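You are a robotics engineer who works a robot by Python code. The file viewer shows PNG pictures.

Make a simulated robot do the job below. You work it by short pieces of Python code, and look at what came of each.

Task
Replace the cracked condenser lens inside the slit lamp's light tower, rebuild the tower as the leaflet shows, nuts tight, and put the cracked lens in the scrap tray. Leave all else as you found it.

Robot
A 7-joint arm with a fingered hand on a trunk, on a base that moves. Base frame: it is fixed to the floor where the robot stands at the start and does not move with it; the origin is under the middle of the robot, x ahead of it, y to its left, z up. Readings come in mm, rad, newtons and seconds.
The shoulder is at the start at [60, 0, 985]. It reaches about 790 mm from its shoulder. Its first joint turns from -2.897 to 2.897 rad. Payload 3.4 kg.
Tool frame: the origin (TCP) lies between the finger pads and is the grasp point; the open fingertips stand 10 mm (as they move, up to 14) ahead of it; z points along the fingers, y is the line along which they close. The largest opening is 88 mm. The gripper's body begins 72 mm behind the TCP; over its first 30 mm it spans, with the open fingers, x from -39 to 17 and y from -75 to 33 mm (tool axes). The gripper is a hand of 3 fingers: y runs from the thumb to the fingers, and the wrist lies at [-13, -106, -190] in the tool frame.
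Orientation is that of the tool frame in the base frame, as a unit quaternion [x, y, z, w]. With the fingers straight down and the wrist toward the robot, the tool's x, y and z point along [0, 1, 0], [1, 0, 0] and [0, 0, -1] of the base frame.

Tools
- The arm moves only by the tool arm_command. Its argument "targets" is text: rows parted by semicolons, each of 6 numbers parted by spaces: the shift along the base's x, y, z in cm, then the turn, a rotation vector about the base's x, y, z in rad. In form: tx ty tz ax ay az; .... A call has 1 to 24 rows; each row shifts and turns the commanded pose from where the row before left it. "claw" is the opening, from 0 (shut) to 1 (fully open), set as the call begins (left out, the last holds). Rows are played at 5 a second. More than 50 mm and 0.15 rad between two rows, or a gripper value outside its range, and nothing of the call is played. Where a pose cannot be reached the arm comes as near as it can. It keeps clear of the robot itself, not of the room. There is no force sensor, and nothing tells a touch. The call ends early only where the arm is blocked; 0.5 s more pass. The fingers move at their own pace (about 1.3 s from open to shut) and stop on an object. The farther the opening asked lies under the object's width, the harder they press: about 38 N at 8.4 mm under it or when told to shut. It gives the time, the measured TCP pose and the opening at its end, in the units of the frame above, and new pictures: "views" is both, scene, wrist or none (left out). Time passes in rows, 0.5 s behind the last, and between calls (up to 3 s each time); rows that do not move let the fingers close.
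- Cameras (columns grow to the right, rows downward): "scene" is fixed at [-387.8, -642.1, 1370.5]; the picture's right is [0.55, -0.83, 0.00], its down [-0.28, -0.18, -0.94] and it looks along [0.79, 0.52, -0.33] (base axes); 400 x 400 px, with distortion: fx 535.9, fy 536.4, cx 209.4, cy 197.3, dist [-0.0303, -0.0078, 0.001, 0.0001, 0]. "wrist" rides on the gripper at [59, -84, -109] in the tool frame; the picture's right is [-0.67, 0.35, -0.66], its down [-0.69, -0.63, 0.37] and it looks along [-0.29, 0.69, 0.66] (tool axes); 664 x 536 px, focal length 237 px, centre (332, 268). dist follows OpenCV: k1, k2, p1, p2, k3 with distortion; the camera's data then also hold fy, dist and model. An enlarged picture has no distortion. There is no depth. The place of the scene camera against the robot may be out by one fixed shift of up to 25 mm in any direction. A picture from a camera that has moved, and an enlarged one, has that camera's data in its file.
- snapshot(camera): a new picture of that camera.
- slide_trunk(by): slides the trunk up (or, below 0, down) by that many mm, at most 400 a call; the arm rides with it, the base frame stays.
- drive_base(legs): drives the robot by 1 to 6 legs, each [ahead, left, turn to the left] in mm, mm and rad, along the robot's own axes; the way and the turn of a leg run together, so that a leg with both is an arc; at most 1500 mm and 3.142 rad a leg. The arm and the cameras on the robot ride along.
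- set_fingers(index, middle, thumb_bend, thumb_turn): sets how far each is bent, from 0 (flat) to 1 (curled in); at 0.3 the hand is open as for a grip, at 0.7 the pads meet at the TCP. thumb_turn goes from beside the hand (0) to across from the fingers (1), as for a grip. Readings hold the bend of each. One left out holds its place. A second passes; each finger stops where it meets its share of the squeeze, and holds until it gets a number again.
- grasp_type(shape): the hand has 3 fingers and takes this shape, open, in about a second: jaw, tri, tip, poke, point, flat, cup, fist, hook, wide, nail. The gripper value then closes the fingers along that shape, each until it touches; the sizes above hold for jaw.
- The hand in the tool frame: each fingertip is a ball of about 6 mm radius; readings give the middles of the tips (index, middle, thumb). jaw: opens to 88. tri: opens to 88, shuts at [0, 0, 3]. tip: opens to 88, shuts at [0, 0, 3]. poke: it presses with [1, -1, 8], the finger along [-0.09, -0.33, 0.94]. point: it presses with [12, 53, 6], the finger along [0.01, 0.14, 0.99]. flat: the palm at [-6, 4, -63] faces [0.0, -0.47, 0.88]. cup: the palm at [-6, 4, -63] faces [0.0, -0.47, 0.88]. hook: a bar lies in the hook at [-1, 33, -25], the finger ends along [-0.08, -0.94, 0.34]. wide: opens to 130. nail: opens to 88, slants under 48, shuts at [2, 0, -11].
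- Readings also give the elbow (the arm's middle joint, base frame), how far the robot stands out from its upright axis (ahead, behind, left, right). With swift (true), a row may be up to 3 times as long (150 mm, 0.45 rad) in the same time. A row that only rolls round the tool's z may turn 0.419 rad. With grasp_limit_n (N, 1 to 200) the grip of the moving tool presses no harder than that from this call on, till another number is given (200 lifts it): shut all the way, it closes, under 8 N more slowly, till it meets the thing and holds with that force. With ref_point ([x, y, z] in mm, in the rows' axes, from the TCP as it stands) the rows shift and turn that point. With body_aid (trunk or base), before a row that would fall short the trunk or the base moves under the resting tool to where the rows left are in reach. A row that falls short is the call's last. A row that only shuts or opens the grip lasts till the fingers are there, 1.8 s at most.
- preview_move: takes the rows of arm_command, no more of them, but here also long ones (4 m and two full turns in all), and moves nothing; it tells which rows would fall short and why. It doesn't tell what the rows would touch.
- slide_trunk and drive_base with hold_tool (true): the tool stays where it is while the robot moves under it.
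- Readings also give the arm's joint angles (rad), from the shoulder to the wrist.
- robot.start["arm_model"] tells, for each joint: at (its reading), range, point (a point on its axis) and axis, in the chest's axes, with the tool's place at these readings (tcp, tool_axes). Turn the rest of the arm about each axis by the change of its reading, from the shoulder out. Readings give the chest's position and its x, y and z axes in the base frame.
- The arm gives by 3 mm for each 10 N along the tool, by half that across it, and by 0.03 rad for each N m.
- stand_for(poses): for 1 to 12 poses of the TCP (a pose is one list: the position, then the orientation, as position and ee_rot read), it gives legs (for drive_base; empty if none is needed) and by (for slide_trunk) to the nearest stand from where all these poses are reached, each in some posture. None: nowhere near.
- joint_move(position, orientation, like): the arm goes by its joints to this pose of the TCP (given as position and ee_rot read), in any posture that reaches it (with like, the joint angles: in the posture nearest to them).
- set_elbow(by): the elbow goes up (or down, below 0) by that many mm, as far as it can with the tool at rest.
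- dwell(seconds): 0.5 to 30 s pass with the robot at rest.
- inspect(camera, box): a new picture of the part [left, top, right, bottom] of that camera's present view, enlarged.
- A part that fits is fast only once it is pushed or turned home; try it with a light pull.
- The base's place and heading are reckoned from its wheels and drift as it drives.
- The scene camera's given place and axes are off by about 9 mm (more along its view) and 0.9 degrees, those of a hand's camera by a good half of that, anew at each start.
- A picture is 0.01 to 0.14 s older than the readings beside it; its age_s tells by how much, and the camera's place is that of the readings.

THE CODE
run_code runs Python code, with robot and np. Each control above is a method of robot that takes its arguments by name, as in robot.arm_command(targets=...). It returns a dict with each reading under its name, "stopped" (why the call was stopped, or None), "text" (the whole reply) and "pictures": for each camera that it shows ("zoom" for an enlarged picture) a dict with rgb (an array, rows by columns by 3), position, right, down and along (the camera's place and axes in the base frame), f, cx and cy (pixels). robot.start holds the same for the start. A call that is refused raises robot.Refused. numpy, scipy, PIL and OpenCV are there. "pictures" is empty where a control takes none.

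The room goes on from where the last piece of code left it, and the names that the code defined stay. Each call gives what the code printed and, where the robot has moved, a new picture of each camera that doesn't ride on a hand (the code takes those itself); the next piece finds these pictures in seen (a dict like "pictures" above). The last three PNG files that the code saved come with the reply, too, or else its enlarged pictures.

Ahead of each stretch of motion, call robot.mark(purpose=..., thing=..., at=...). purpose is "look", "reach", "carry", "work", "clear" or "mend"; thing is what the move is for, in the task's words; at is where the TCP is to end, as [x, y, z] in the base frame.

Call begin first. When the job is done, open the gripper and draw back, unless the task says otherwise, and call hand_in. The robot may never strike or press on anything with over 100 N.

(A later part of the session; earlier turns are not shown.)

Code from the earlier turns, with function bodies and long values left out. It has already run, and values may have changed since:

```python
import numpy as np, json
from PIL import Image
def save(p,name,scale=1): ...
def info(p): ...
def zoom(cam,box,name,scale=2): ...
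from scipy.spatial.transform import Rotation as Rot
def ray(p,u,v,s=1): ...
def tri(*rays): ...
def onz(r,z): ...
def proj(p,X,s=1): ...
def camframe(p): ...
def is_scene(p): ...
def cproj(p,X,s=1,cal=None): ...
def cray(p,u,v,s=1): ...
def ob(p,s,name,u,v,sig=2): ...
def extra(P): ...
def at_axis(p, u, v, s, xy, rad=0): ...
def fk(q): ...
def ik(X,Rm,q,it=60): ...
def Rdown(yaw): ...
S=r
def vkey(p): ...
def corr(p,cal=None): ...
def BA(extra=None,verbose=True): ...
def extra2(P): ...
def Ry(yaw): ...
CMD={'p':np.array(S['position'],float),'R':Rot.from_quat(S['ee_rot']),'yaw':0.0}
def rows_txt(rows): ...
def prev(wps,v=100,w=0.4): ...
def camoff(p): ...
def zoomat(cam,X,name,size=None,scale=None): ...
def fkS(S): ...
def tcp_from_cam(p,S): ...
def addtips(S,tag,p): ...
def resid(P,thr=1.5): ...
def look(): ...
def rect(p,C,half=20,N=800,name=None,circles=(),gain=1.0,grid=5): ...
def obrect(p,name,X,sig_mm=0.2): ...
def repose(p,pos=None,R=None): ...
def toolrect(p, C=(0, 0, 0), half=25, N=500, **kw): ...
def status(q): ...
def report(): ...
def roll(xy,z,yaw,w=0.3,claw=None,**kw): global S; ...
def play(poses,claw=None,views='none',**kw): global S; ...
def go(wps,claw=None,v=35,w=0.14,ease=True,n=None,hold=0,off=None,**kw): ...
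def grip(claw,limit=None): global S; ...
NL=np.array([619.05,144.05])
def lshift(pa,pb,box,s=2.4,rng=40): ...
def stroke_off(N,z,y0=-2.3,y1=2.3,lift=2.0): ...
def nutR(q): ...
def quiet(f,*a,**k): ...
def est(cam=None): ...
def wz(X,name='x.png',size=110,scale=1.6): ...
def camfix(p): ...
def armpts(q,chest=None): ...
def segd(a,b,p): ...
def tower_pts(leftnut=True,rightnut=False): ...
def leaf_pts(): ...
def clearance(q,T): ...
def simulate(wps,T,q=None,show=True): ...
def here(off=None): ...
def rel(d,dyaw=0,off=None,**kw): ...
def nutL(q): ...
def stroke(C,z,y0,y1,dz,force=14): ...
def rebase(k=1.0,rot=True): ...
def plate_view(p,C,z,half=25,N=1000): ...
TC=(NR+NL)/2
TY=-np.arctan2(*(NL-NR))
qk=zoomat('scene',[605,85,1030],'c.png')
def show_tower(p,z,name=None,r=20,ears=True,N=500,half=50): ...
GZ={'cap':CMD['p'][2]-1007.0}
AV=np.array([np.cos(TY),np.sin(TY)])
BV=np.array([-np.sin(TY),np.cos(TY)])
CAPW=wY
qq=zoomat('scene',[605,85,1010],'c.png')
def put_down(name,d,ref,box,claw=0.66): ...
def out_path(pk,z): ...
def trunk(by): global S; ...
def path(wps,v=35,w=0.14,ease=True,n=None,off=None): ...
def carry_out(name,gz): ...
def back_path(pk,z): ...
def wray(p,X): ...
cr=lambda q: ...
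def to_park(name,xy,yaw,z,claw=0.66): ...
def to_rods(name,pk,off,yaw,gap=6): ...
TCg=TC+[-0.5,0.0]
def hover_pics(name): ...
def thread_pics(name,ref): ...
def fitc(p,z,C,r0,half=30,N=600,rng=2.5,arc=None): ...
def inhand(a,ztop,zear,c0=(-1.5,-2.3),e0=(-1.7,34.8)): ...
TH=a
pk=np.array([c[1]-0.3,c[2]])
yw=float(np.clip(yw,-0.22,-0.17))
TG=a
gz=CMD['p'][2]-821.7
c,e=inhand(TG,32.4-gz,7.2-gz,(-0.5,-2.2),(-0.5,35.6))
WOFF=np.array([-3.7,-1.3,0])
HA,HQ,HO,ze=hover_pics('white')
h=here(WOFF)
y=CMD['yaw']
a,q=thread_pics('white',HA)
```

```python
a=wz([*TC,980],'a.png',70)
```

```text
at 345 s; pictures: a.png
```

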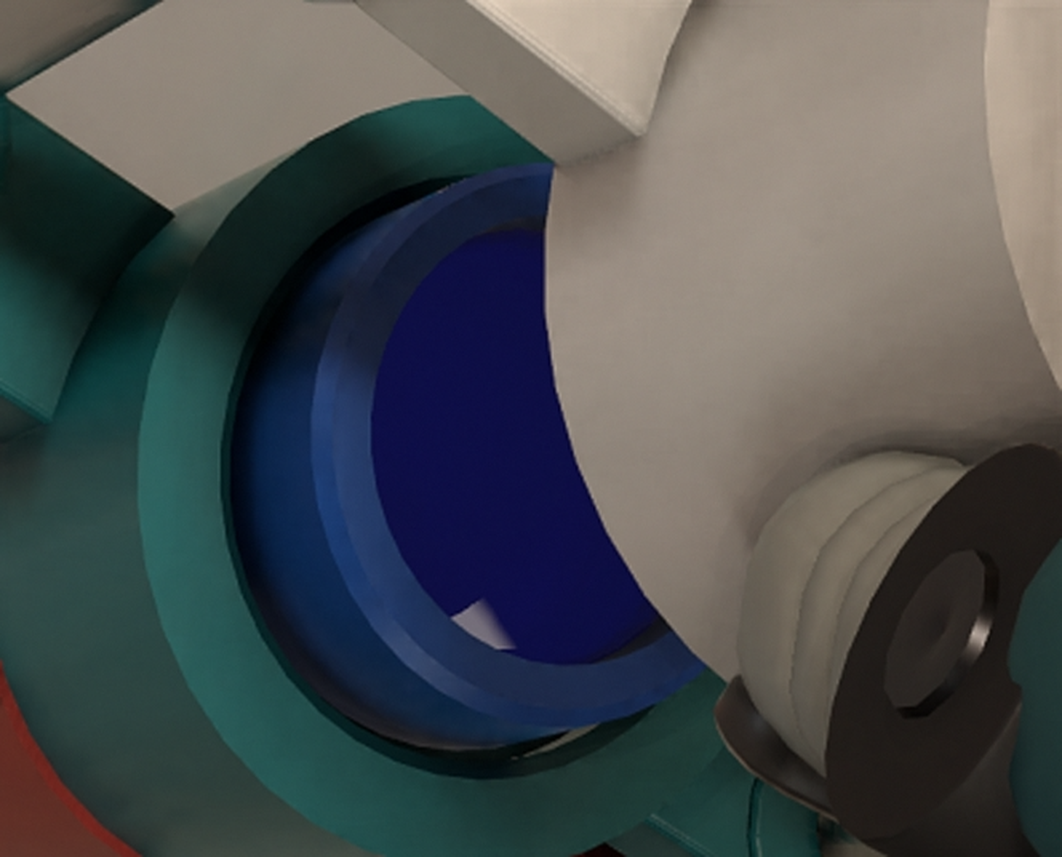

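```python
h=here(WOFF); y=CMD['yaw']+0.004
go([(h[0],h[1]-0.5,1015,y,8),(h[0]+0.1,h[1]-0.5,1004,y,5),(h[0]+0.1,h[1]-0.5,995.2,y,2.6)],off=WOFF,v=8)
rebase()
q=zoomat('scene',[605,85,1010],'a.png'); a=wz([*TC,985],'b.png',170)
Image.fromarray(qq['rgb']).resize((960,960),Image.BICUBIC).save('c.png')
print('white R ear',lshift(qq,q,(500,640,600,705)),'teal R ear',lshift(qq,q,(500,760,600,815)))
```

```text
t 346.8 cmd [613.7 109.6 995.2] yaw -0.24 err [ 0.2 -0.9  1.2] fk [ 0.2 -0.8  0.5] rot [-0.    -0.003  0.007] w 33.0 q [-1.69 -0.47 -1.43  1.99 -1.04  0.81  0.97] cz 1017.2
rebase [-0.2 -0.4  0.5] [-0.002 -0.002  0.006] -> [613.4 109.2 995.7]
white R ear [0.19 0.1  0.99] teal R ear [0.19 0.1  0.97]
at 347 s; pictures: scene, a.png, b.png, c.png
```

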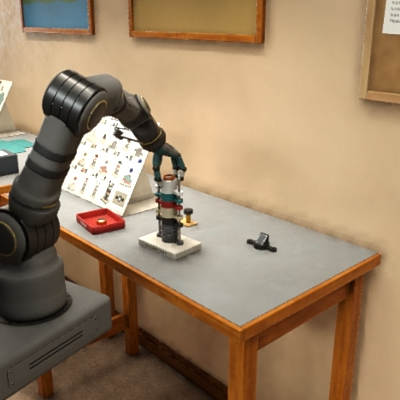

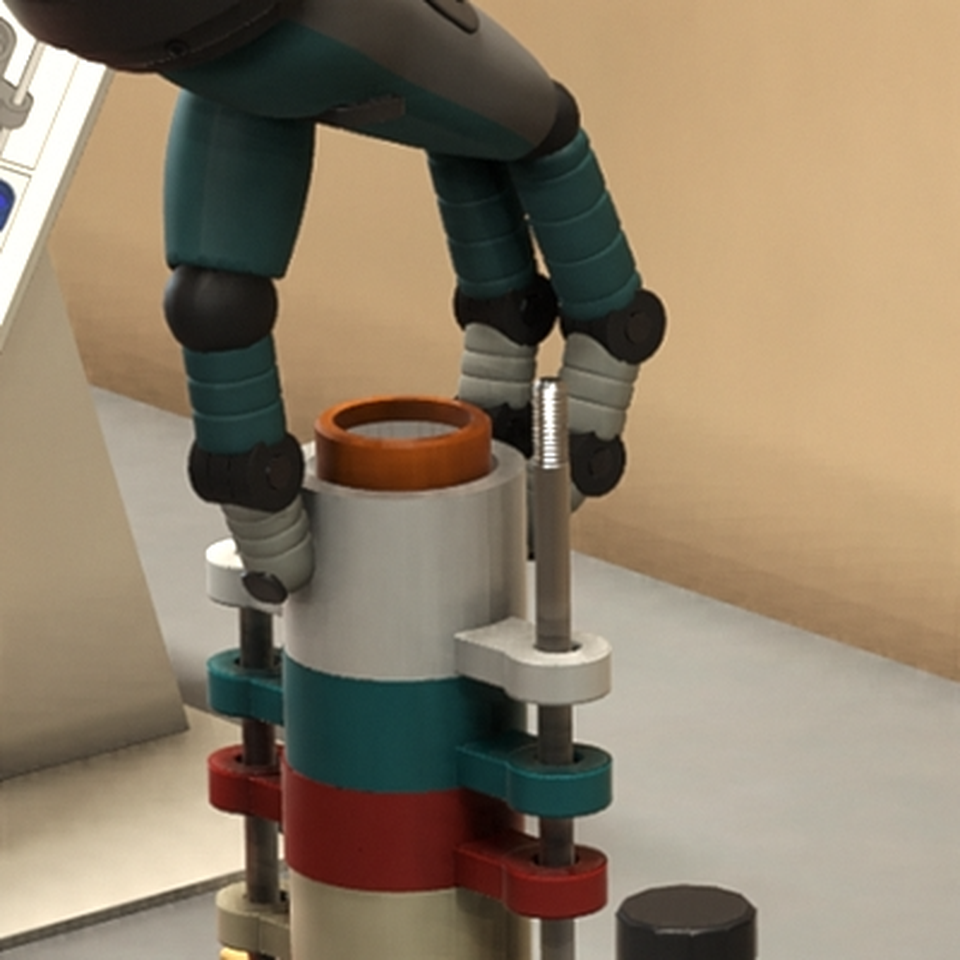

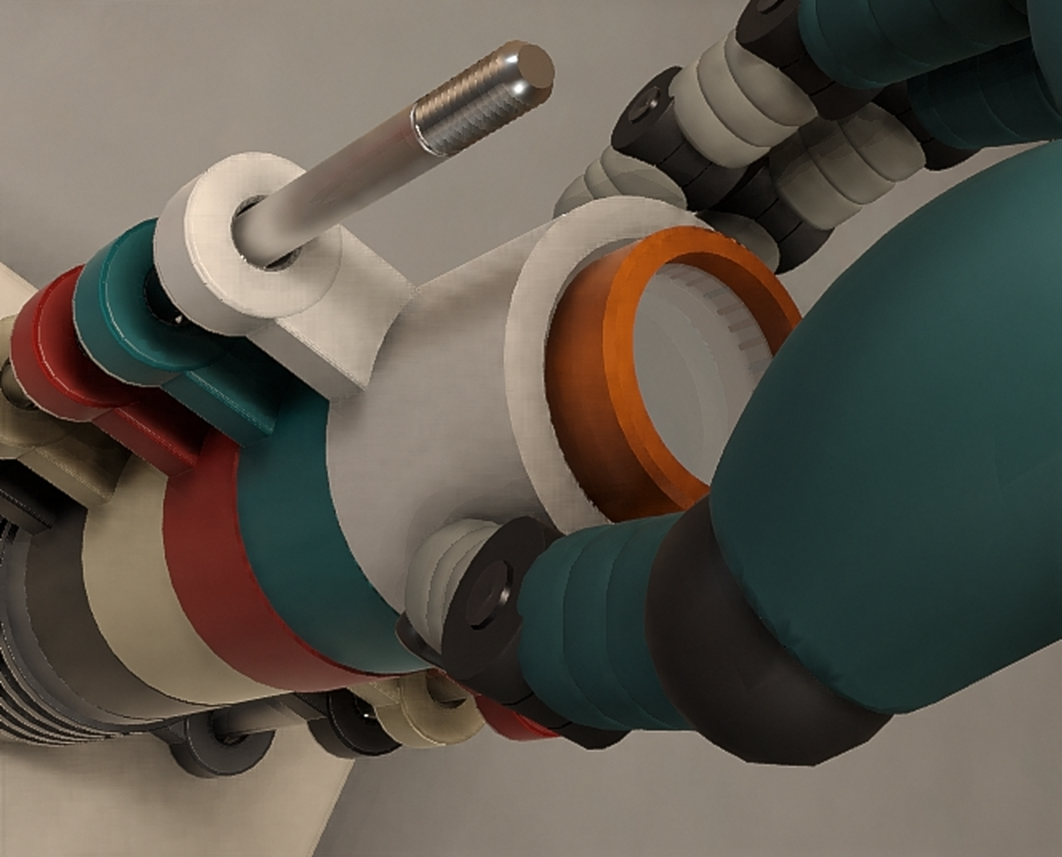

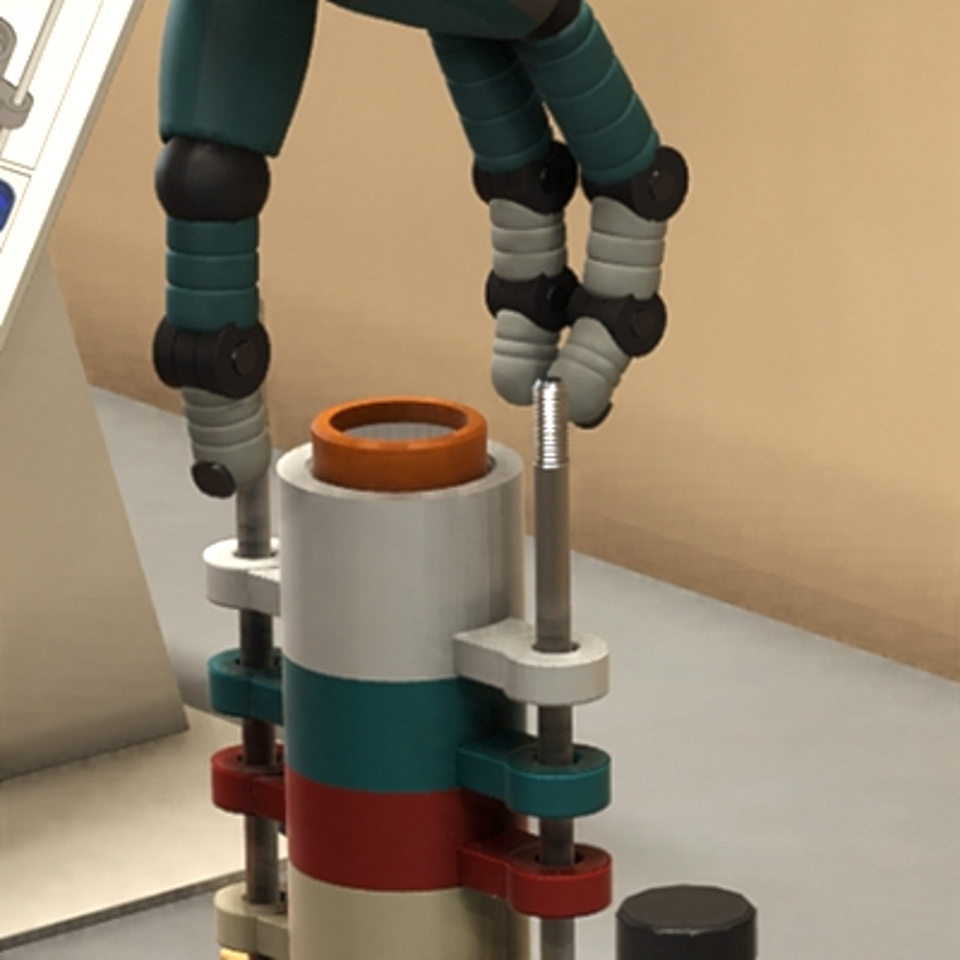

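```python
robot.mark(purpose='clear',thing='white ring',at=[*TCg,1040])
grip(0.66)
q=zoomat('scene',[605,85,1010],'a.png')
print('white R ear',lshift(qq,q,(500,640,600,705)),'lens',lshift(qq,q,(320,400,480,500)))
pk=np.array([746.5,-87.8]); yaw=-0.18; z=868; h=here()
wp=[(*TCg,h[2]+20,TY,14),(*TCg,1040,TY,24),(*(TCg-BV*8),1052,TY,20),(*(TC+(pk-TC)@AV*0.15*AV-BV*90),1052,TY),(*(TC+(pk-TC)*0.93),965,yaw),(*pk,z+35,yaw),(*pk,z,yaw,20),(*pk,830,yaw,20)]
simulate(wp,tower_pts(False))
Image.fromarray(CAPW['rgb']).resize((1062,857),Image.BICUBIC).save('b.png')
Image.fromarray(qk['rgb']).resize((960,960),Image.BICUBIC).save('c.png')
```

```text
t 348.2 cmd [613.4 109.2 995.7] yaw -0.23 err [ 0.9  1.2 -0.9] fk [ 1.   0.2 -1.1] rot [ 0.002 -0.001 -0.002] w 59.6 q [-1.7  -0.47 -1.44  1.99 -1.04  0.81  0.98] cz 1017.2
   tips [[4.5, 35.3, 4.0], [-10.4, 35.4, 4.3], [-0.5, -36.0, 3.0]]
white R ear [0.19 0.2  0.99] lens [0.38 0.3  0.95]
{'fore': 104, 'wrist': 93, 'hand': 57, 'cam': 65} end elbow [ 338.  -80. 1094.] [-2.14 -1.21 -2.03  1.26 -1.34  0.67  0.44]
at 348 s; pictures: scene, a.png, b.png, c.png
```

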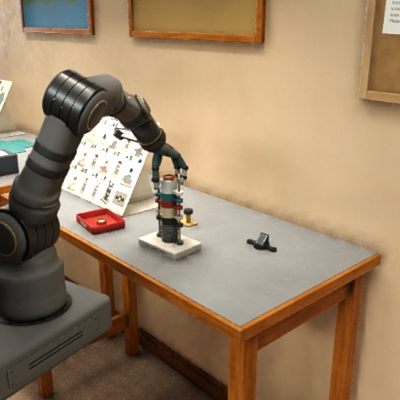

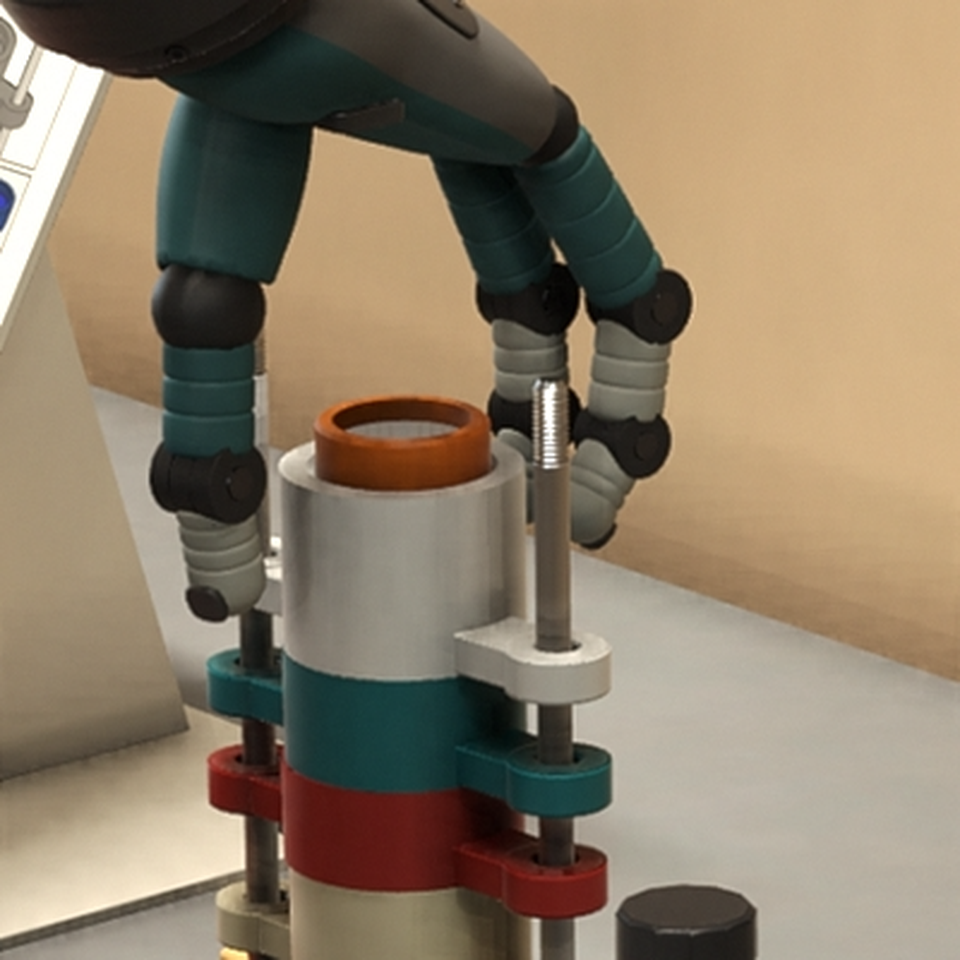

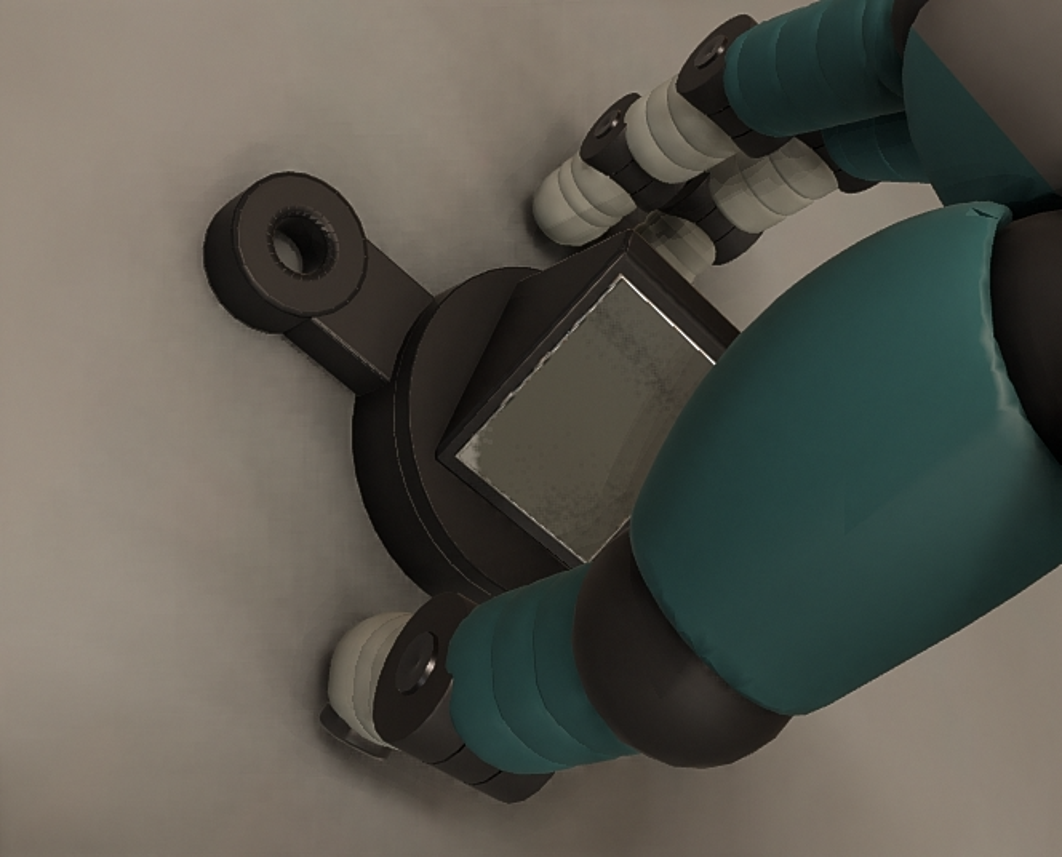

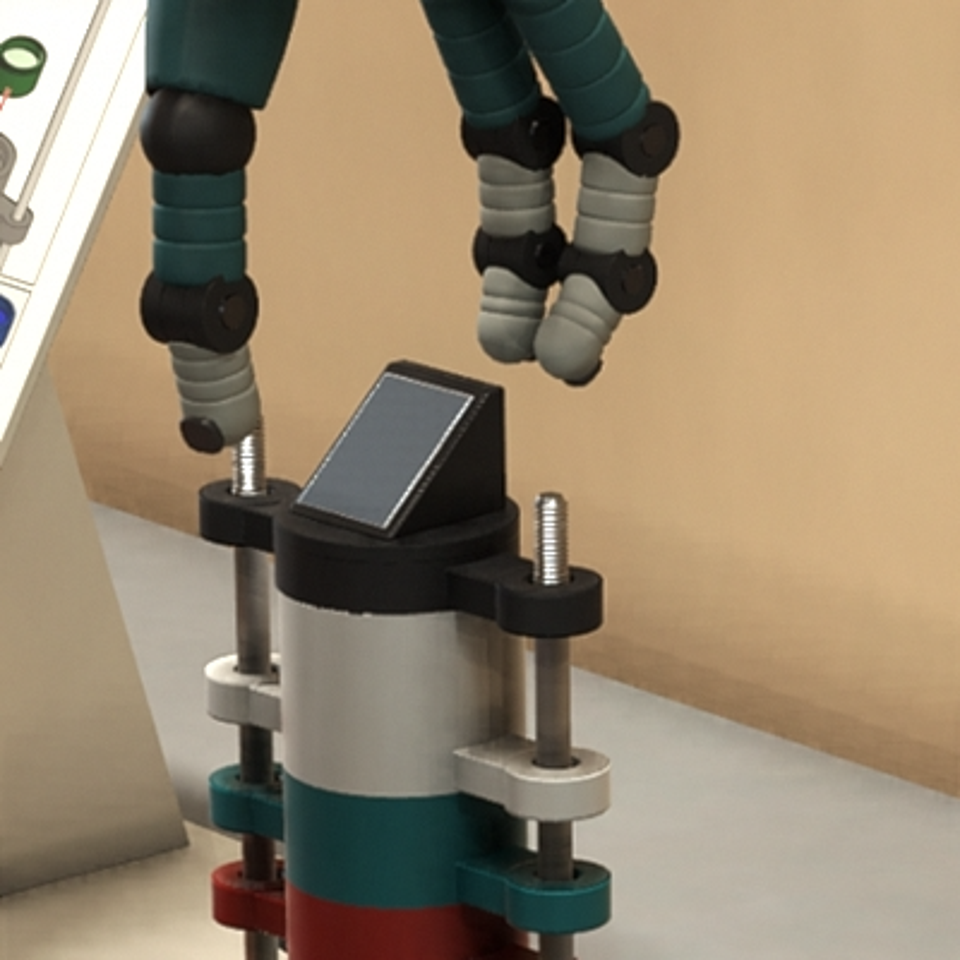

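```python
pk=np.array([746.3,-87.8])
to_park('mirror cap',pk,-0.17,862) if False else None
h=here(); yaw=-0.17; z=862
robot.mark(purpose='reach',thing='mirror cap',at=[*pk,831])
wp=[(*TCg,h[2]+20,TY,14),(*TCg,1040,TY,24),(*(TCg-BV*8),1052,TY,20),(*(TC+(pk-TC)@AV*0.15*AV-BV*90),1052,TY),(*(TC+(pk-TC)*0.93),965,yaw),(*pk,z+35,yaw),(*pk,z,yaw,20)]
go(wp,v=34,claw=0.66); rebase()
a=wz([*pk,835],'b.png',200)
Image.fromarray(np.hstack([rect(a,[*pk,831.2],50,600,circles=[20.7],gain=2.2,grid=10),rect(a,[*pk,829],50,600,circles=[(*(pk+38.1*BV),8.7),(*(pk-38.1*BV),8.7)],gain=2.2,grid=10)])).save('a.png')
q=zoomat('scene',[*pk,845],'c.png'); TH=a; TQ=q
```

```text
t 351.8 cmd [746.6 -86.2 862. ] yaw -0.17 err [1.7 1.  0.1] fk [ 0.5  0.9 -1.7] rot [ 0.003 -0.    -0.004] w 59.8 q [-2.12 -1.17 -1.98  1.26 -1.29  0.72  0.4 ] cz 1016.4
rebase [ 0.6  1.5 -1.2] [ 0.002  0.001 -0.006] -> [747.2 -84.7 860.8]
at 352 s; pictures: scene, b.png, a.png, c.png
```

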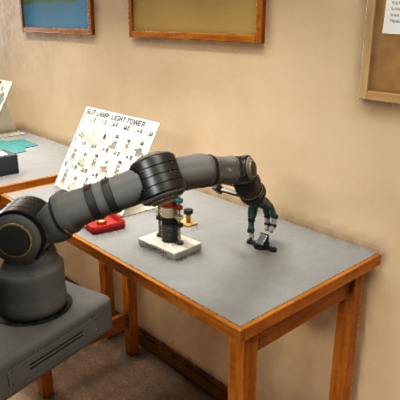

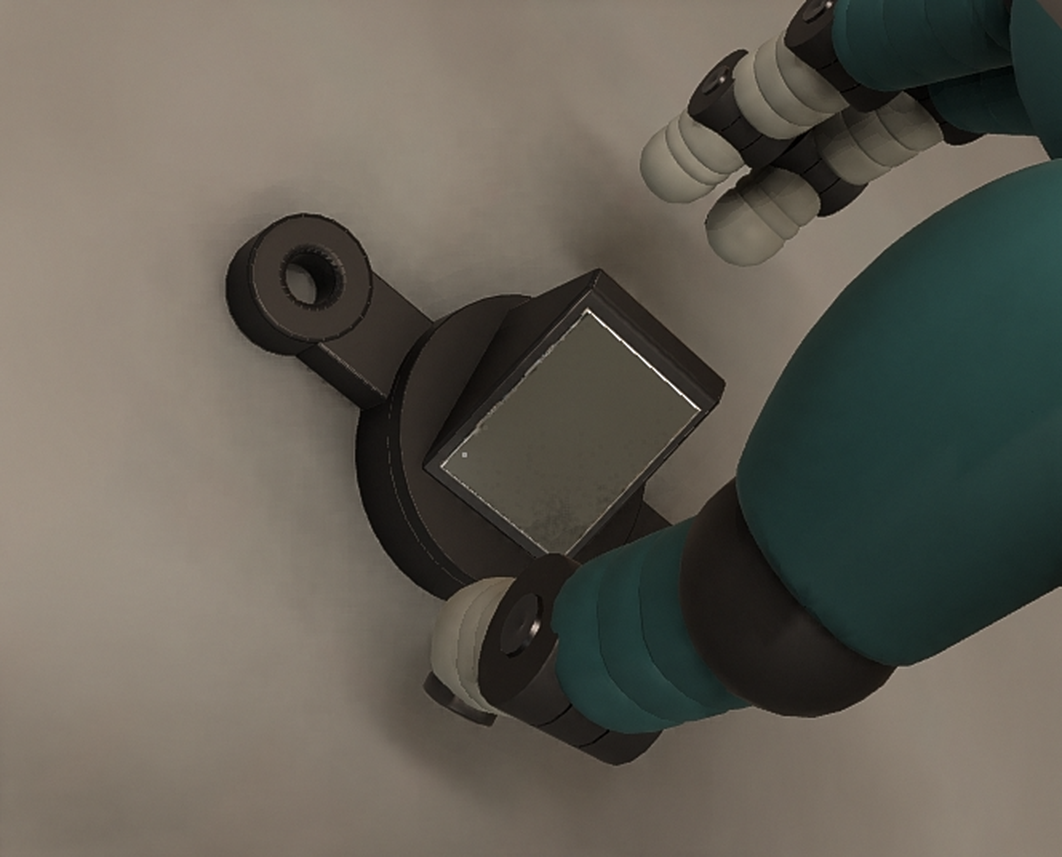

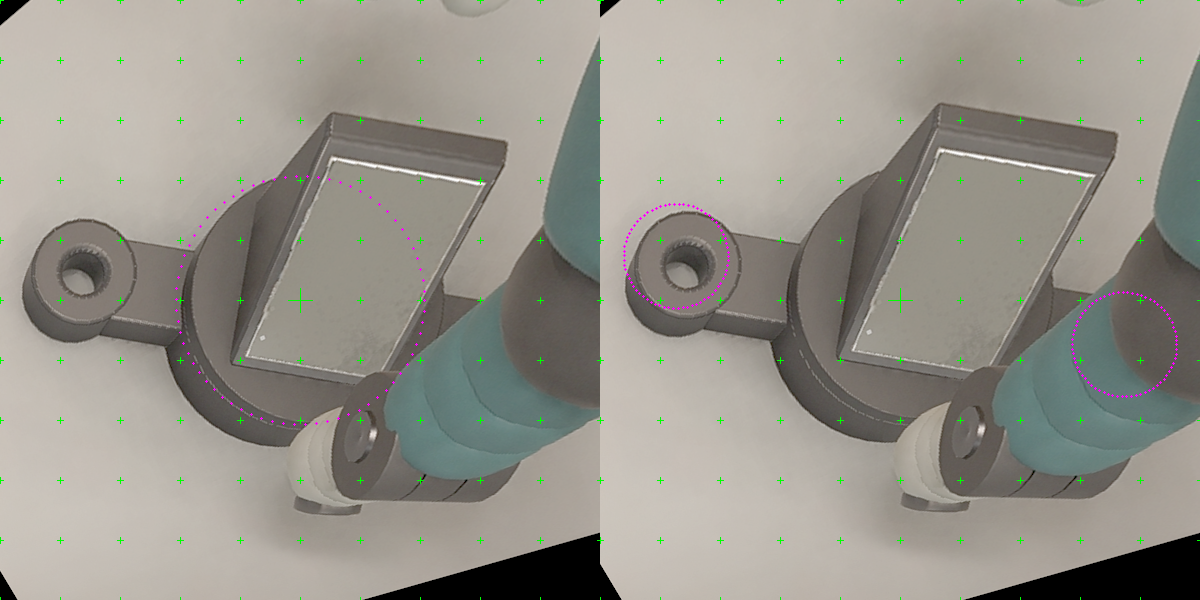

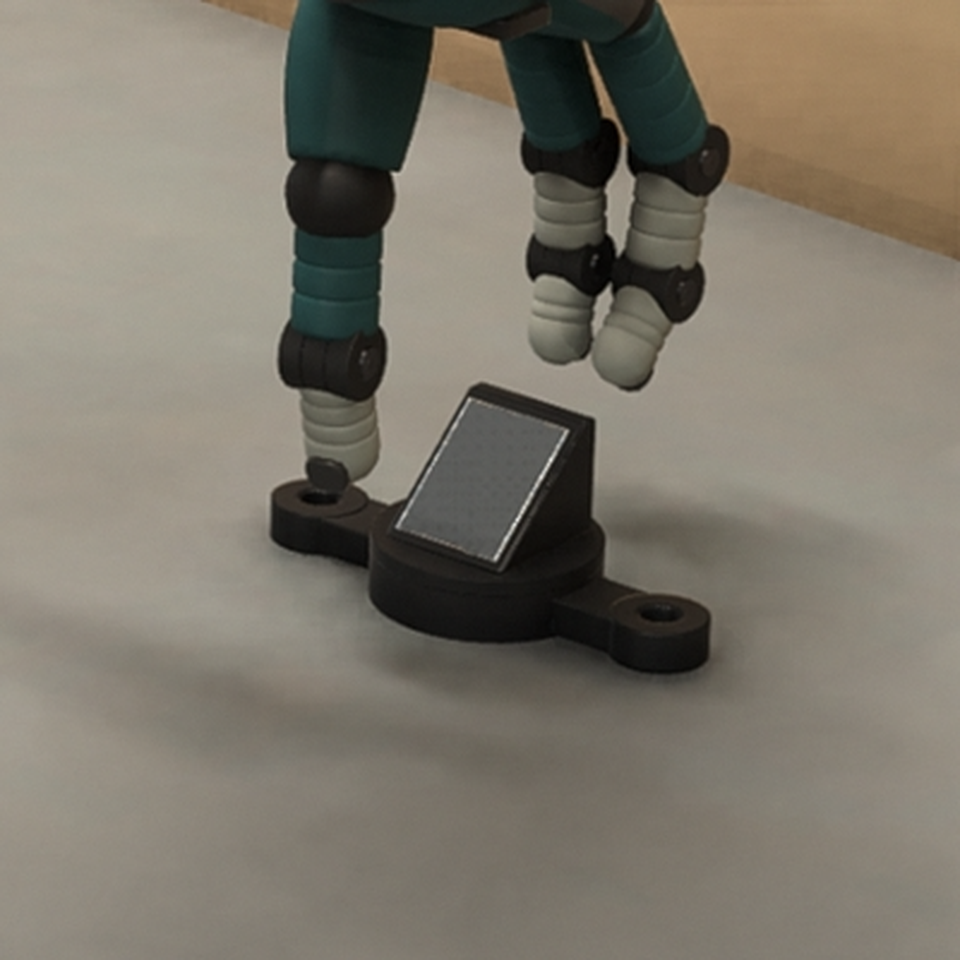

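```python
pk=np.array([745.8,-89.4]); yw=-0.163
go([(*pk,850,yw,9),(*pk,838,yw,7),(*pk,831.0,yw,3.5)],v=9)
rebase()
a=wz([*pk,832],'b.png',200); q=zoomat('scene',[*pk,840],'c.png')
Image.fromarray(np.hstack([toolrect(CAPW,(0,0,0),50,600,circles=[20.7],gain=2.2,grid=10),toolrect(a,(0,0,0),50,600,circles=[20.7],gain=2.2,grid=10)])).save('a.png')
```

```text
t 353.5 cmd [746.1 -87.8 831. ] yaw -0.16 err [-0.1  0.   1.9] fk [-1.1  0.  -0.3] rot [0.003 0.003 0.   ] w 59.8 q [-2.12 -1.21 -2.02  1.27 -1.32  0.67  0.41] cz 1016.4
rebase [-1.1  0.1  0.4] [0.003 0.001 0.   ] -> [744.9 -87.7 831.4]
at 354 s; pictures: scene, b.png, c.png, a.png
```

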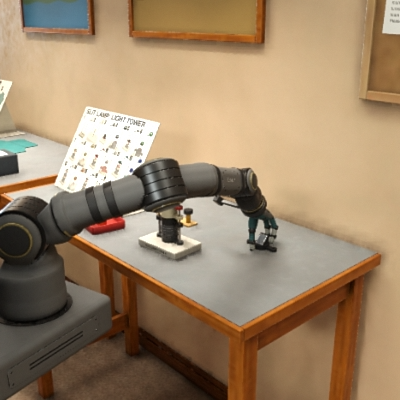

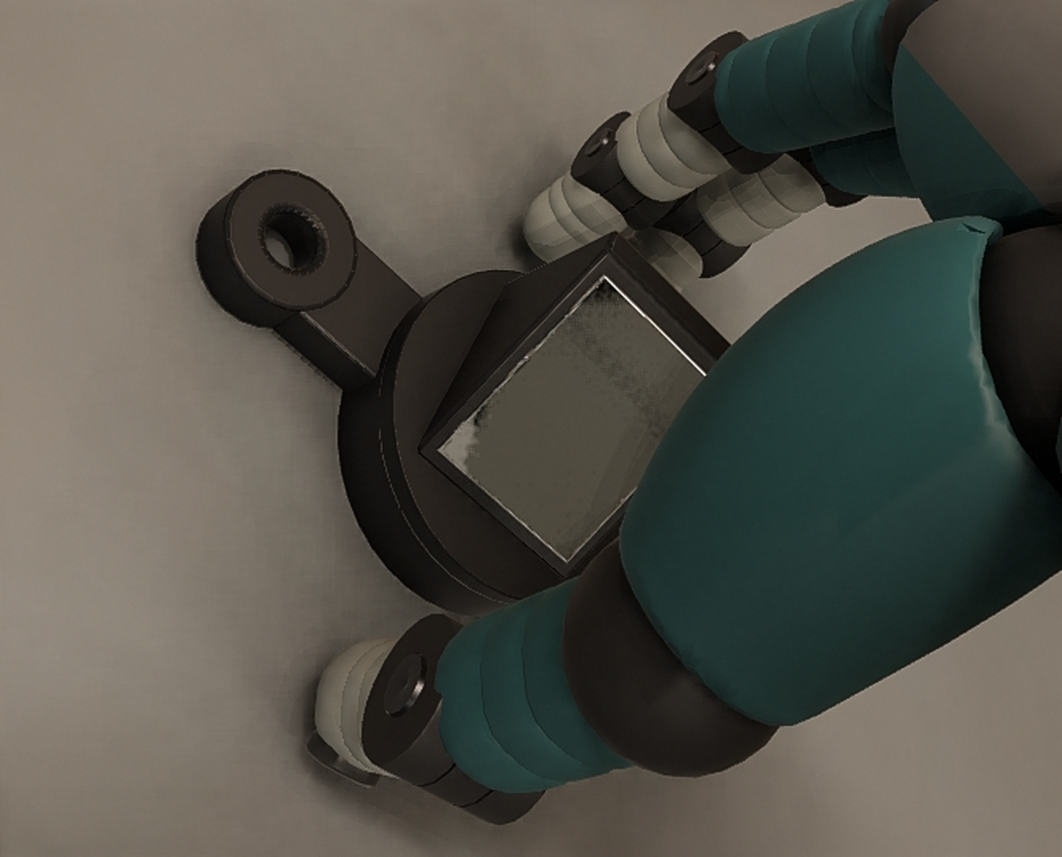

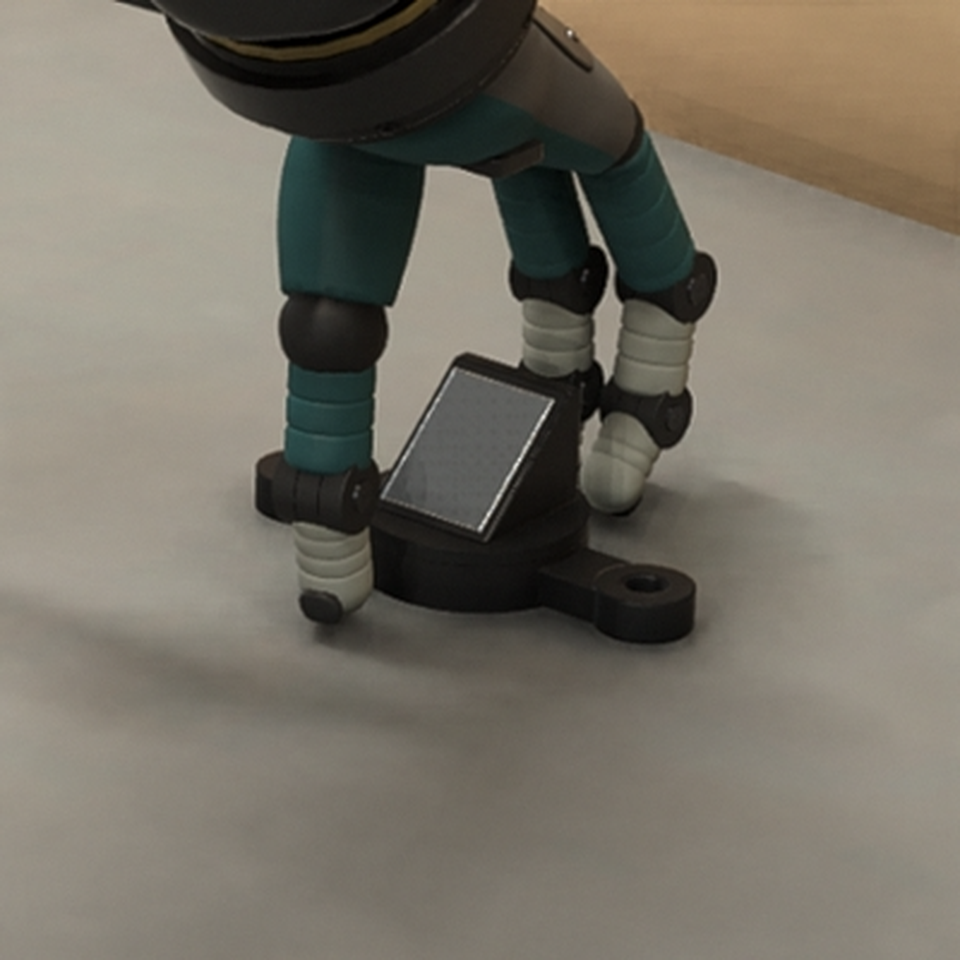

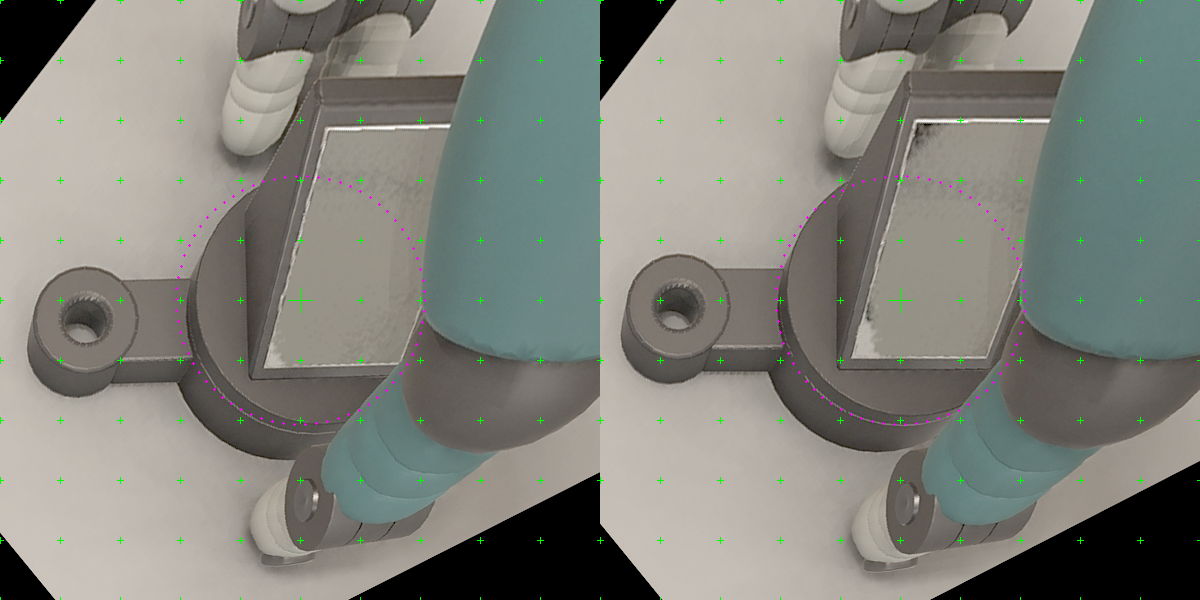

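```python
h=here(); y=CMD['yaw']
go([(h[0]+0.5,h[1]+1.4,h[2]-0.3,y)],claw=0.0,n=1,hold=5,grasp_limit_n=14)
rebase()
print(S.get('opening'),[k for k in S.keys()])
a=wz([*pk,832],'b.png',200); TG=a; q=zoomat('scene',[*pk,840],'c.png')
gz=CMD['p'][2]-821.3; print('gz',gz)
Image.fromarray(np.hstack([toolrect(a,(0,0,9.5-gz),50,600,circles=[20.7],gain=2.2,grid=10),toolrect(a,(36.5,0,7.2-gz),12.5,600,circles=[8.7],gain=2.2,grid=5)])).save('a.png')
```

```text
t 355.9 cmd [745.4 -86.3 831.1] yaw -0.16 err [-0.2  0.4  0.5] fk [-0.4 -0.1  0.2] rot [0.003 0.003 0.   ] w 31.1 q [-2.12 -1.21 -2.02  1.28 -1.33  0.67  0.42] cz 1016.4
rebase [-0.7  0.4 -0.1] [ 0.003  0.002 -0.001] -> [744.7 -85.9 831.1]
None ['stopped', 'text', 'time_s', 'position', 'ee_rot', 'gripper_width', 'shape', 'bend', 'fingertips', 'joint angles', 'elbow', "joints allow a turn about the tool's z of", 'trunk travel left (down, up)', 'robot x, y, heading', 'stands out', 'chest position', 'chest axes', 'pictures']
gz 9.79331652737983
at 356 s; pictures: scene, b.png, c.png, a.png
```

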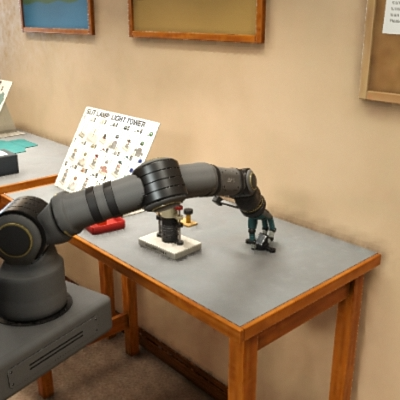

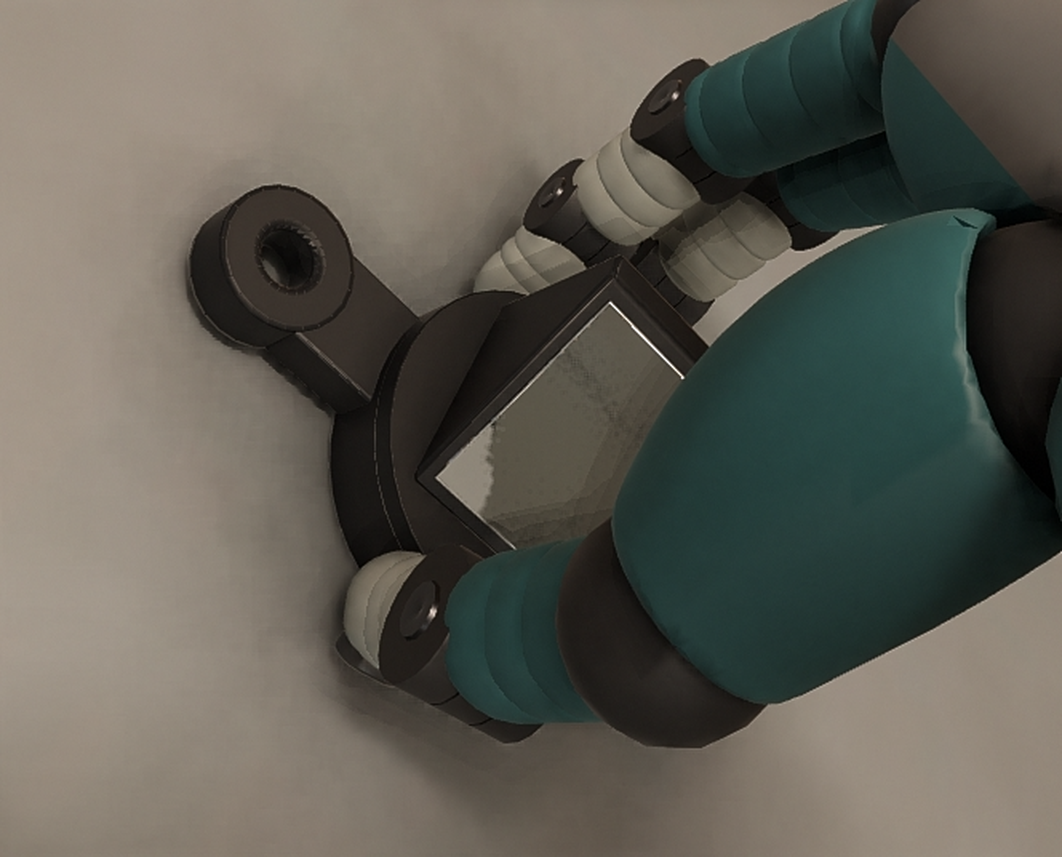

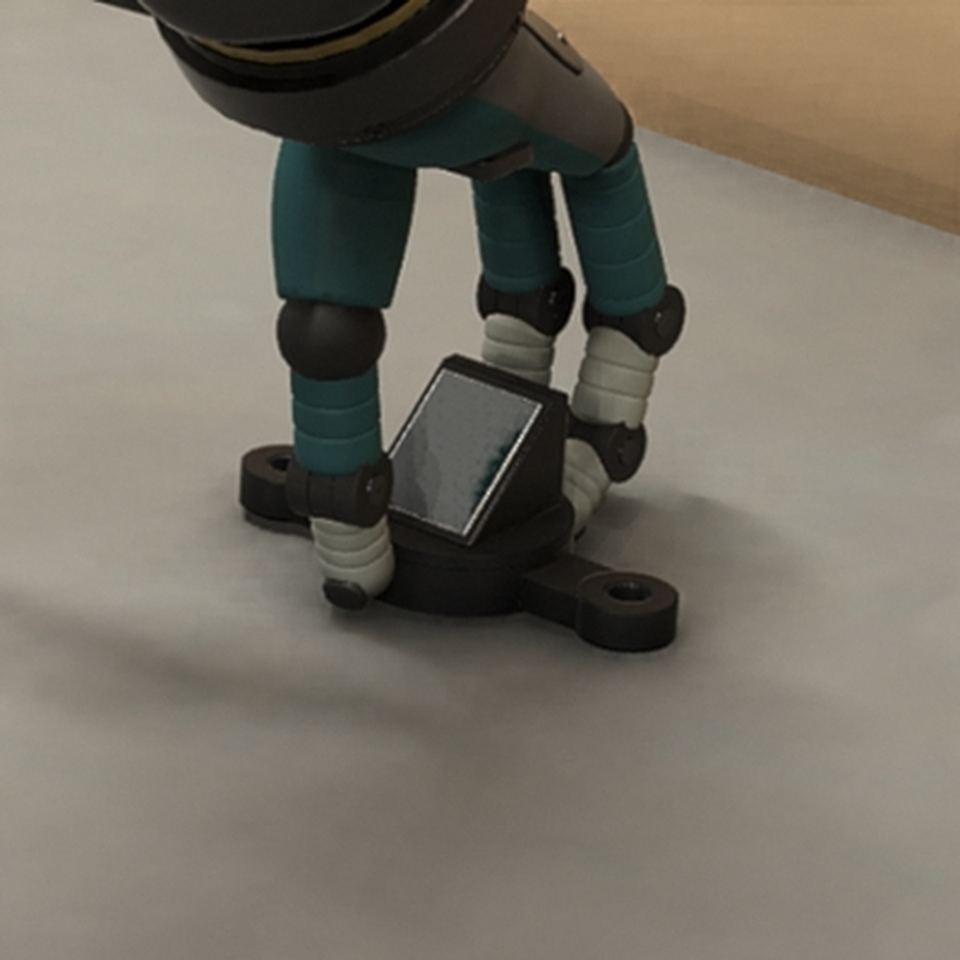

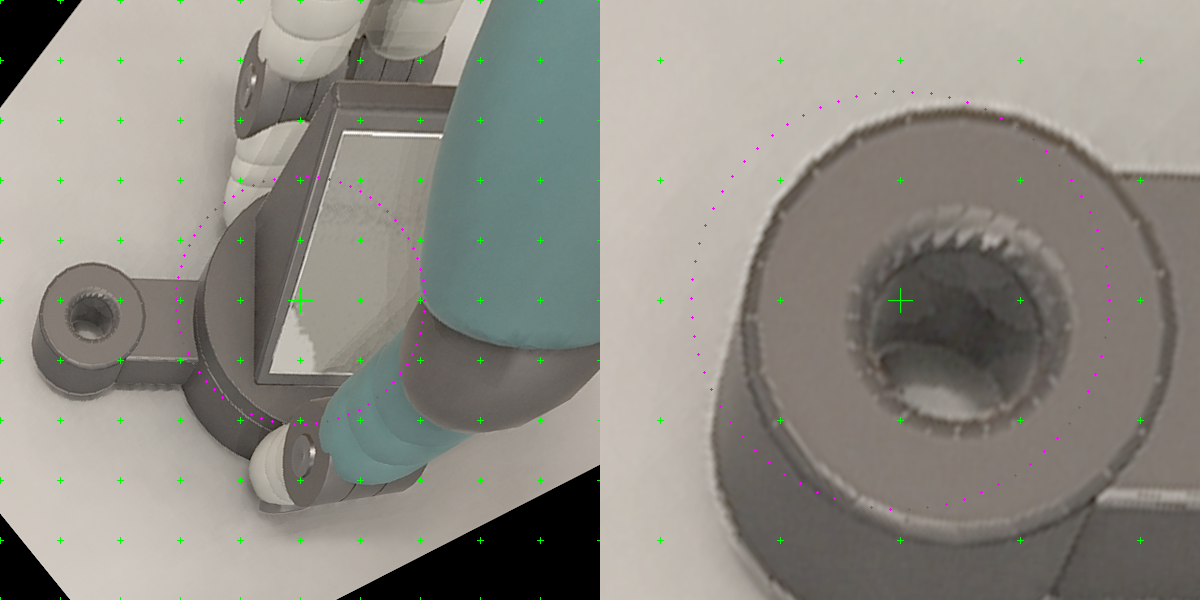

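```python
Rq=Rot.from_quat(S['ee_rot']); print(S['fingertips'],S['gripper_width'],S['bend'])
try: print((Rq.inv().apply(np.array(S['fingertips'])-S['position'])).round(1))
except Exception as e: print(e)
q=zoomat('scene',[*pk,832],'a.png',size=40)
a=wz([*(pk-AV*18),830],'b.png',70)
```

```text
[[4.7, 20.1, 2.9], [-8.9, 20.4, 4.1], [0.1, -26.3, 2.7]] 31.1 [0.57, 0.56, 0.54, 1.0]
[[ -17.6 -745.4  830.9]
 [ -19.5 -758.8  829.8]
 [ -64.2 -742.4  831. ]]
at 356 s; pictures: a.png, b.png
```

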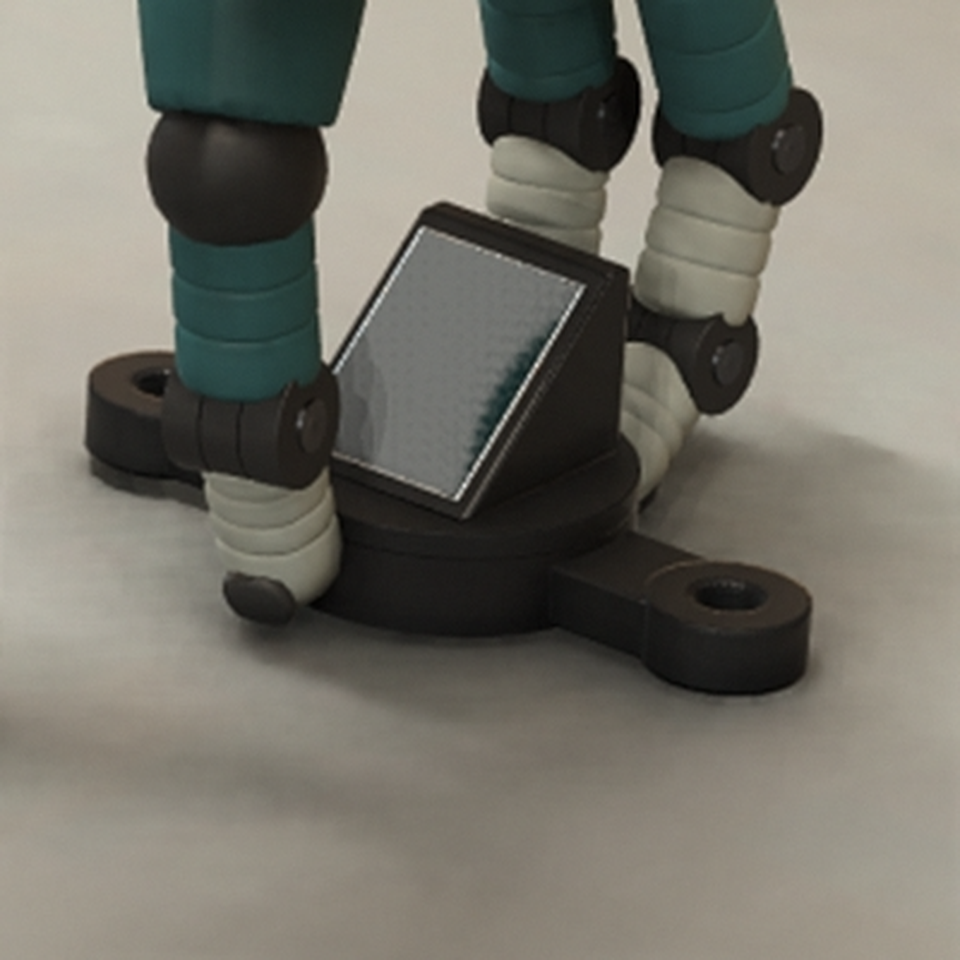

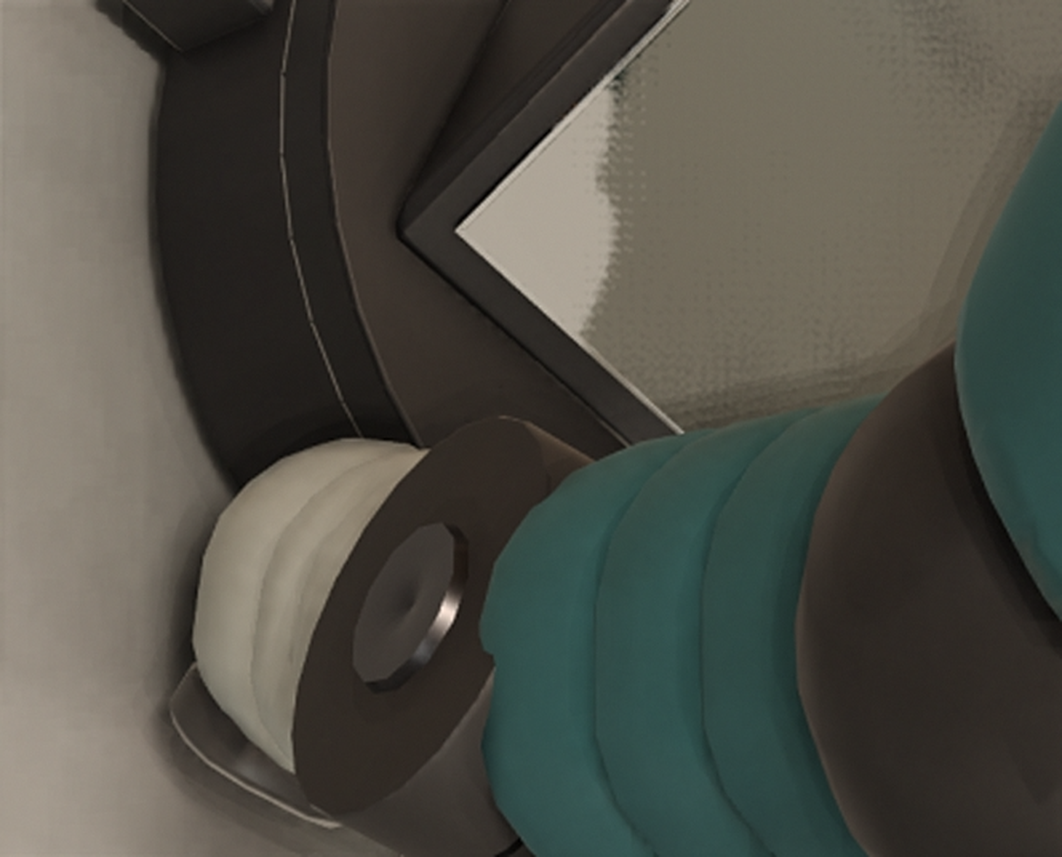

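```python
GZ['cap']=9.0; COFF=np.array([-3.6,-3.1,0]); yaw=-0.177
z=1028.8+8+GZ['cap']; h=here(COFF)
robot.mark(purpose='carry',thing='mirror cap onto the rods',at=[*TC,1016])
wp=[(h[0],h[1],h[2]+40,CMD['yaw'],14),(*(TC+(pk-TC)*0.93),965,yaw),(*(TC+(pk-TC)@AV*0.15*AV-BV*100),z+12,yaw),(*(TCg-BV*6),z+10,yaw,24),(*TCg,z,yaw,8)]
simulate(wp,tower_pts(False))
go(wp,v=28,off=COFF); rebase()
HA,HQ,HO,ze=hover_pics('cap')
Image.fromarray(np.hstack([rect(HA,[*NL,ze+1],12.5,500,circles=[8.7,4],gain=2),rect(HA,[*NL,1013.6],12.5,500,circles=[3],gain=1.5)])).save('a.png')
print(here(COFF),S['fingertips'])
```

```text
{'fore': 107, 'wrist': 94, 'hand': 91, 'cam': 68} end elbow [ 216.   -2. 1250.] [-1.61 -0.5  -1.29  1.88 -0.93  0.93  0.79]
t 360.2 cmd [ 614.9  109.7 1045.8] yaw -0.18 err [ 1.6 -0.3 -0.1] fk [ 1.4 -0.7  0.7] rot [-0.005 -0.007  0.006] w 31.2 q [-1.65 -0.52 -1.31  1.87 -0.96  0.93  0.8 ] cz 1016.6
rebase [ 1.2 -0.   0.3] [-0.006 -0.007  0.004] -> [ 616.1  109.7 1046.1]
ear plane 1044.641514452518
[ 612.38361108  106.64762345 1046.13450863] [[6.7, 20.0, 3.4], [-8.9, 20.4, 4.1], [0.0, -26.2, 1.7]]
at 360 s; pictures: scene, x.png, c.png, a.png
```

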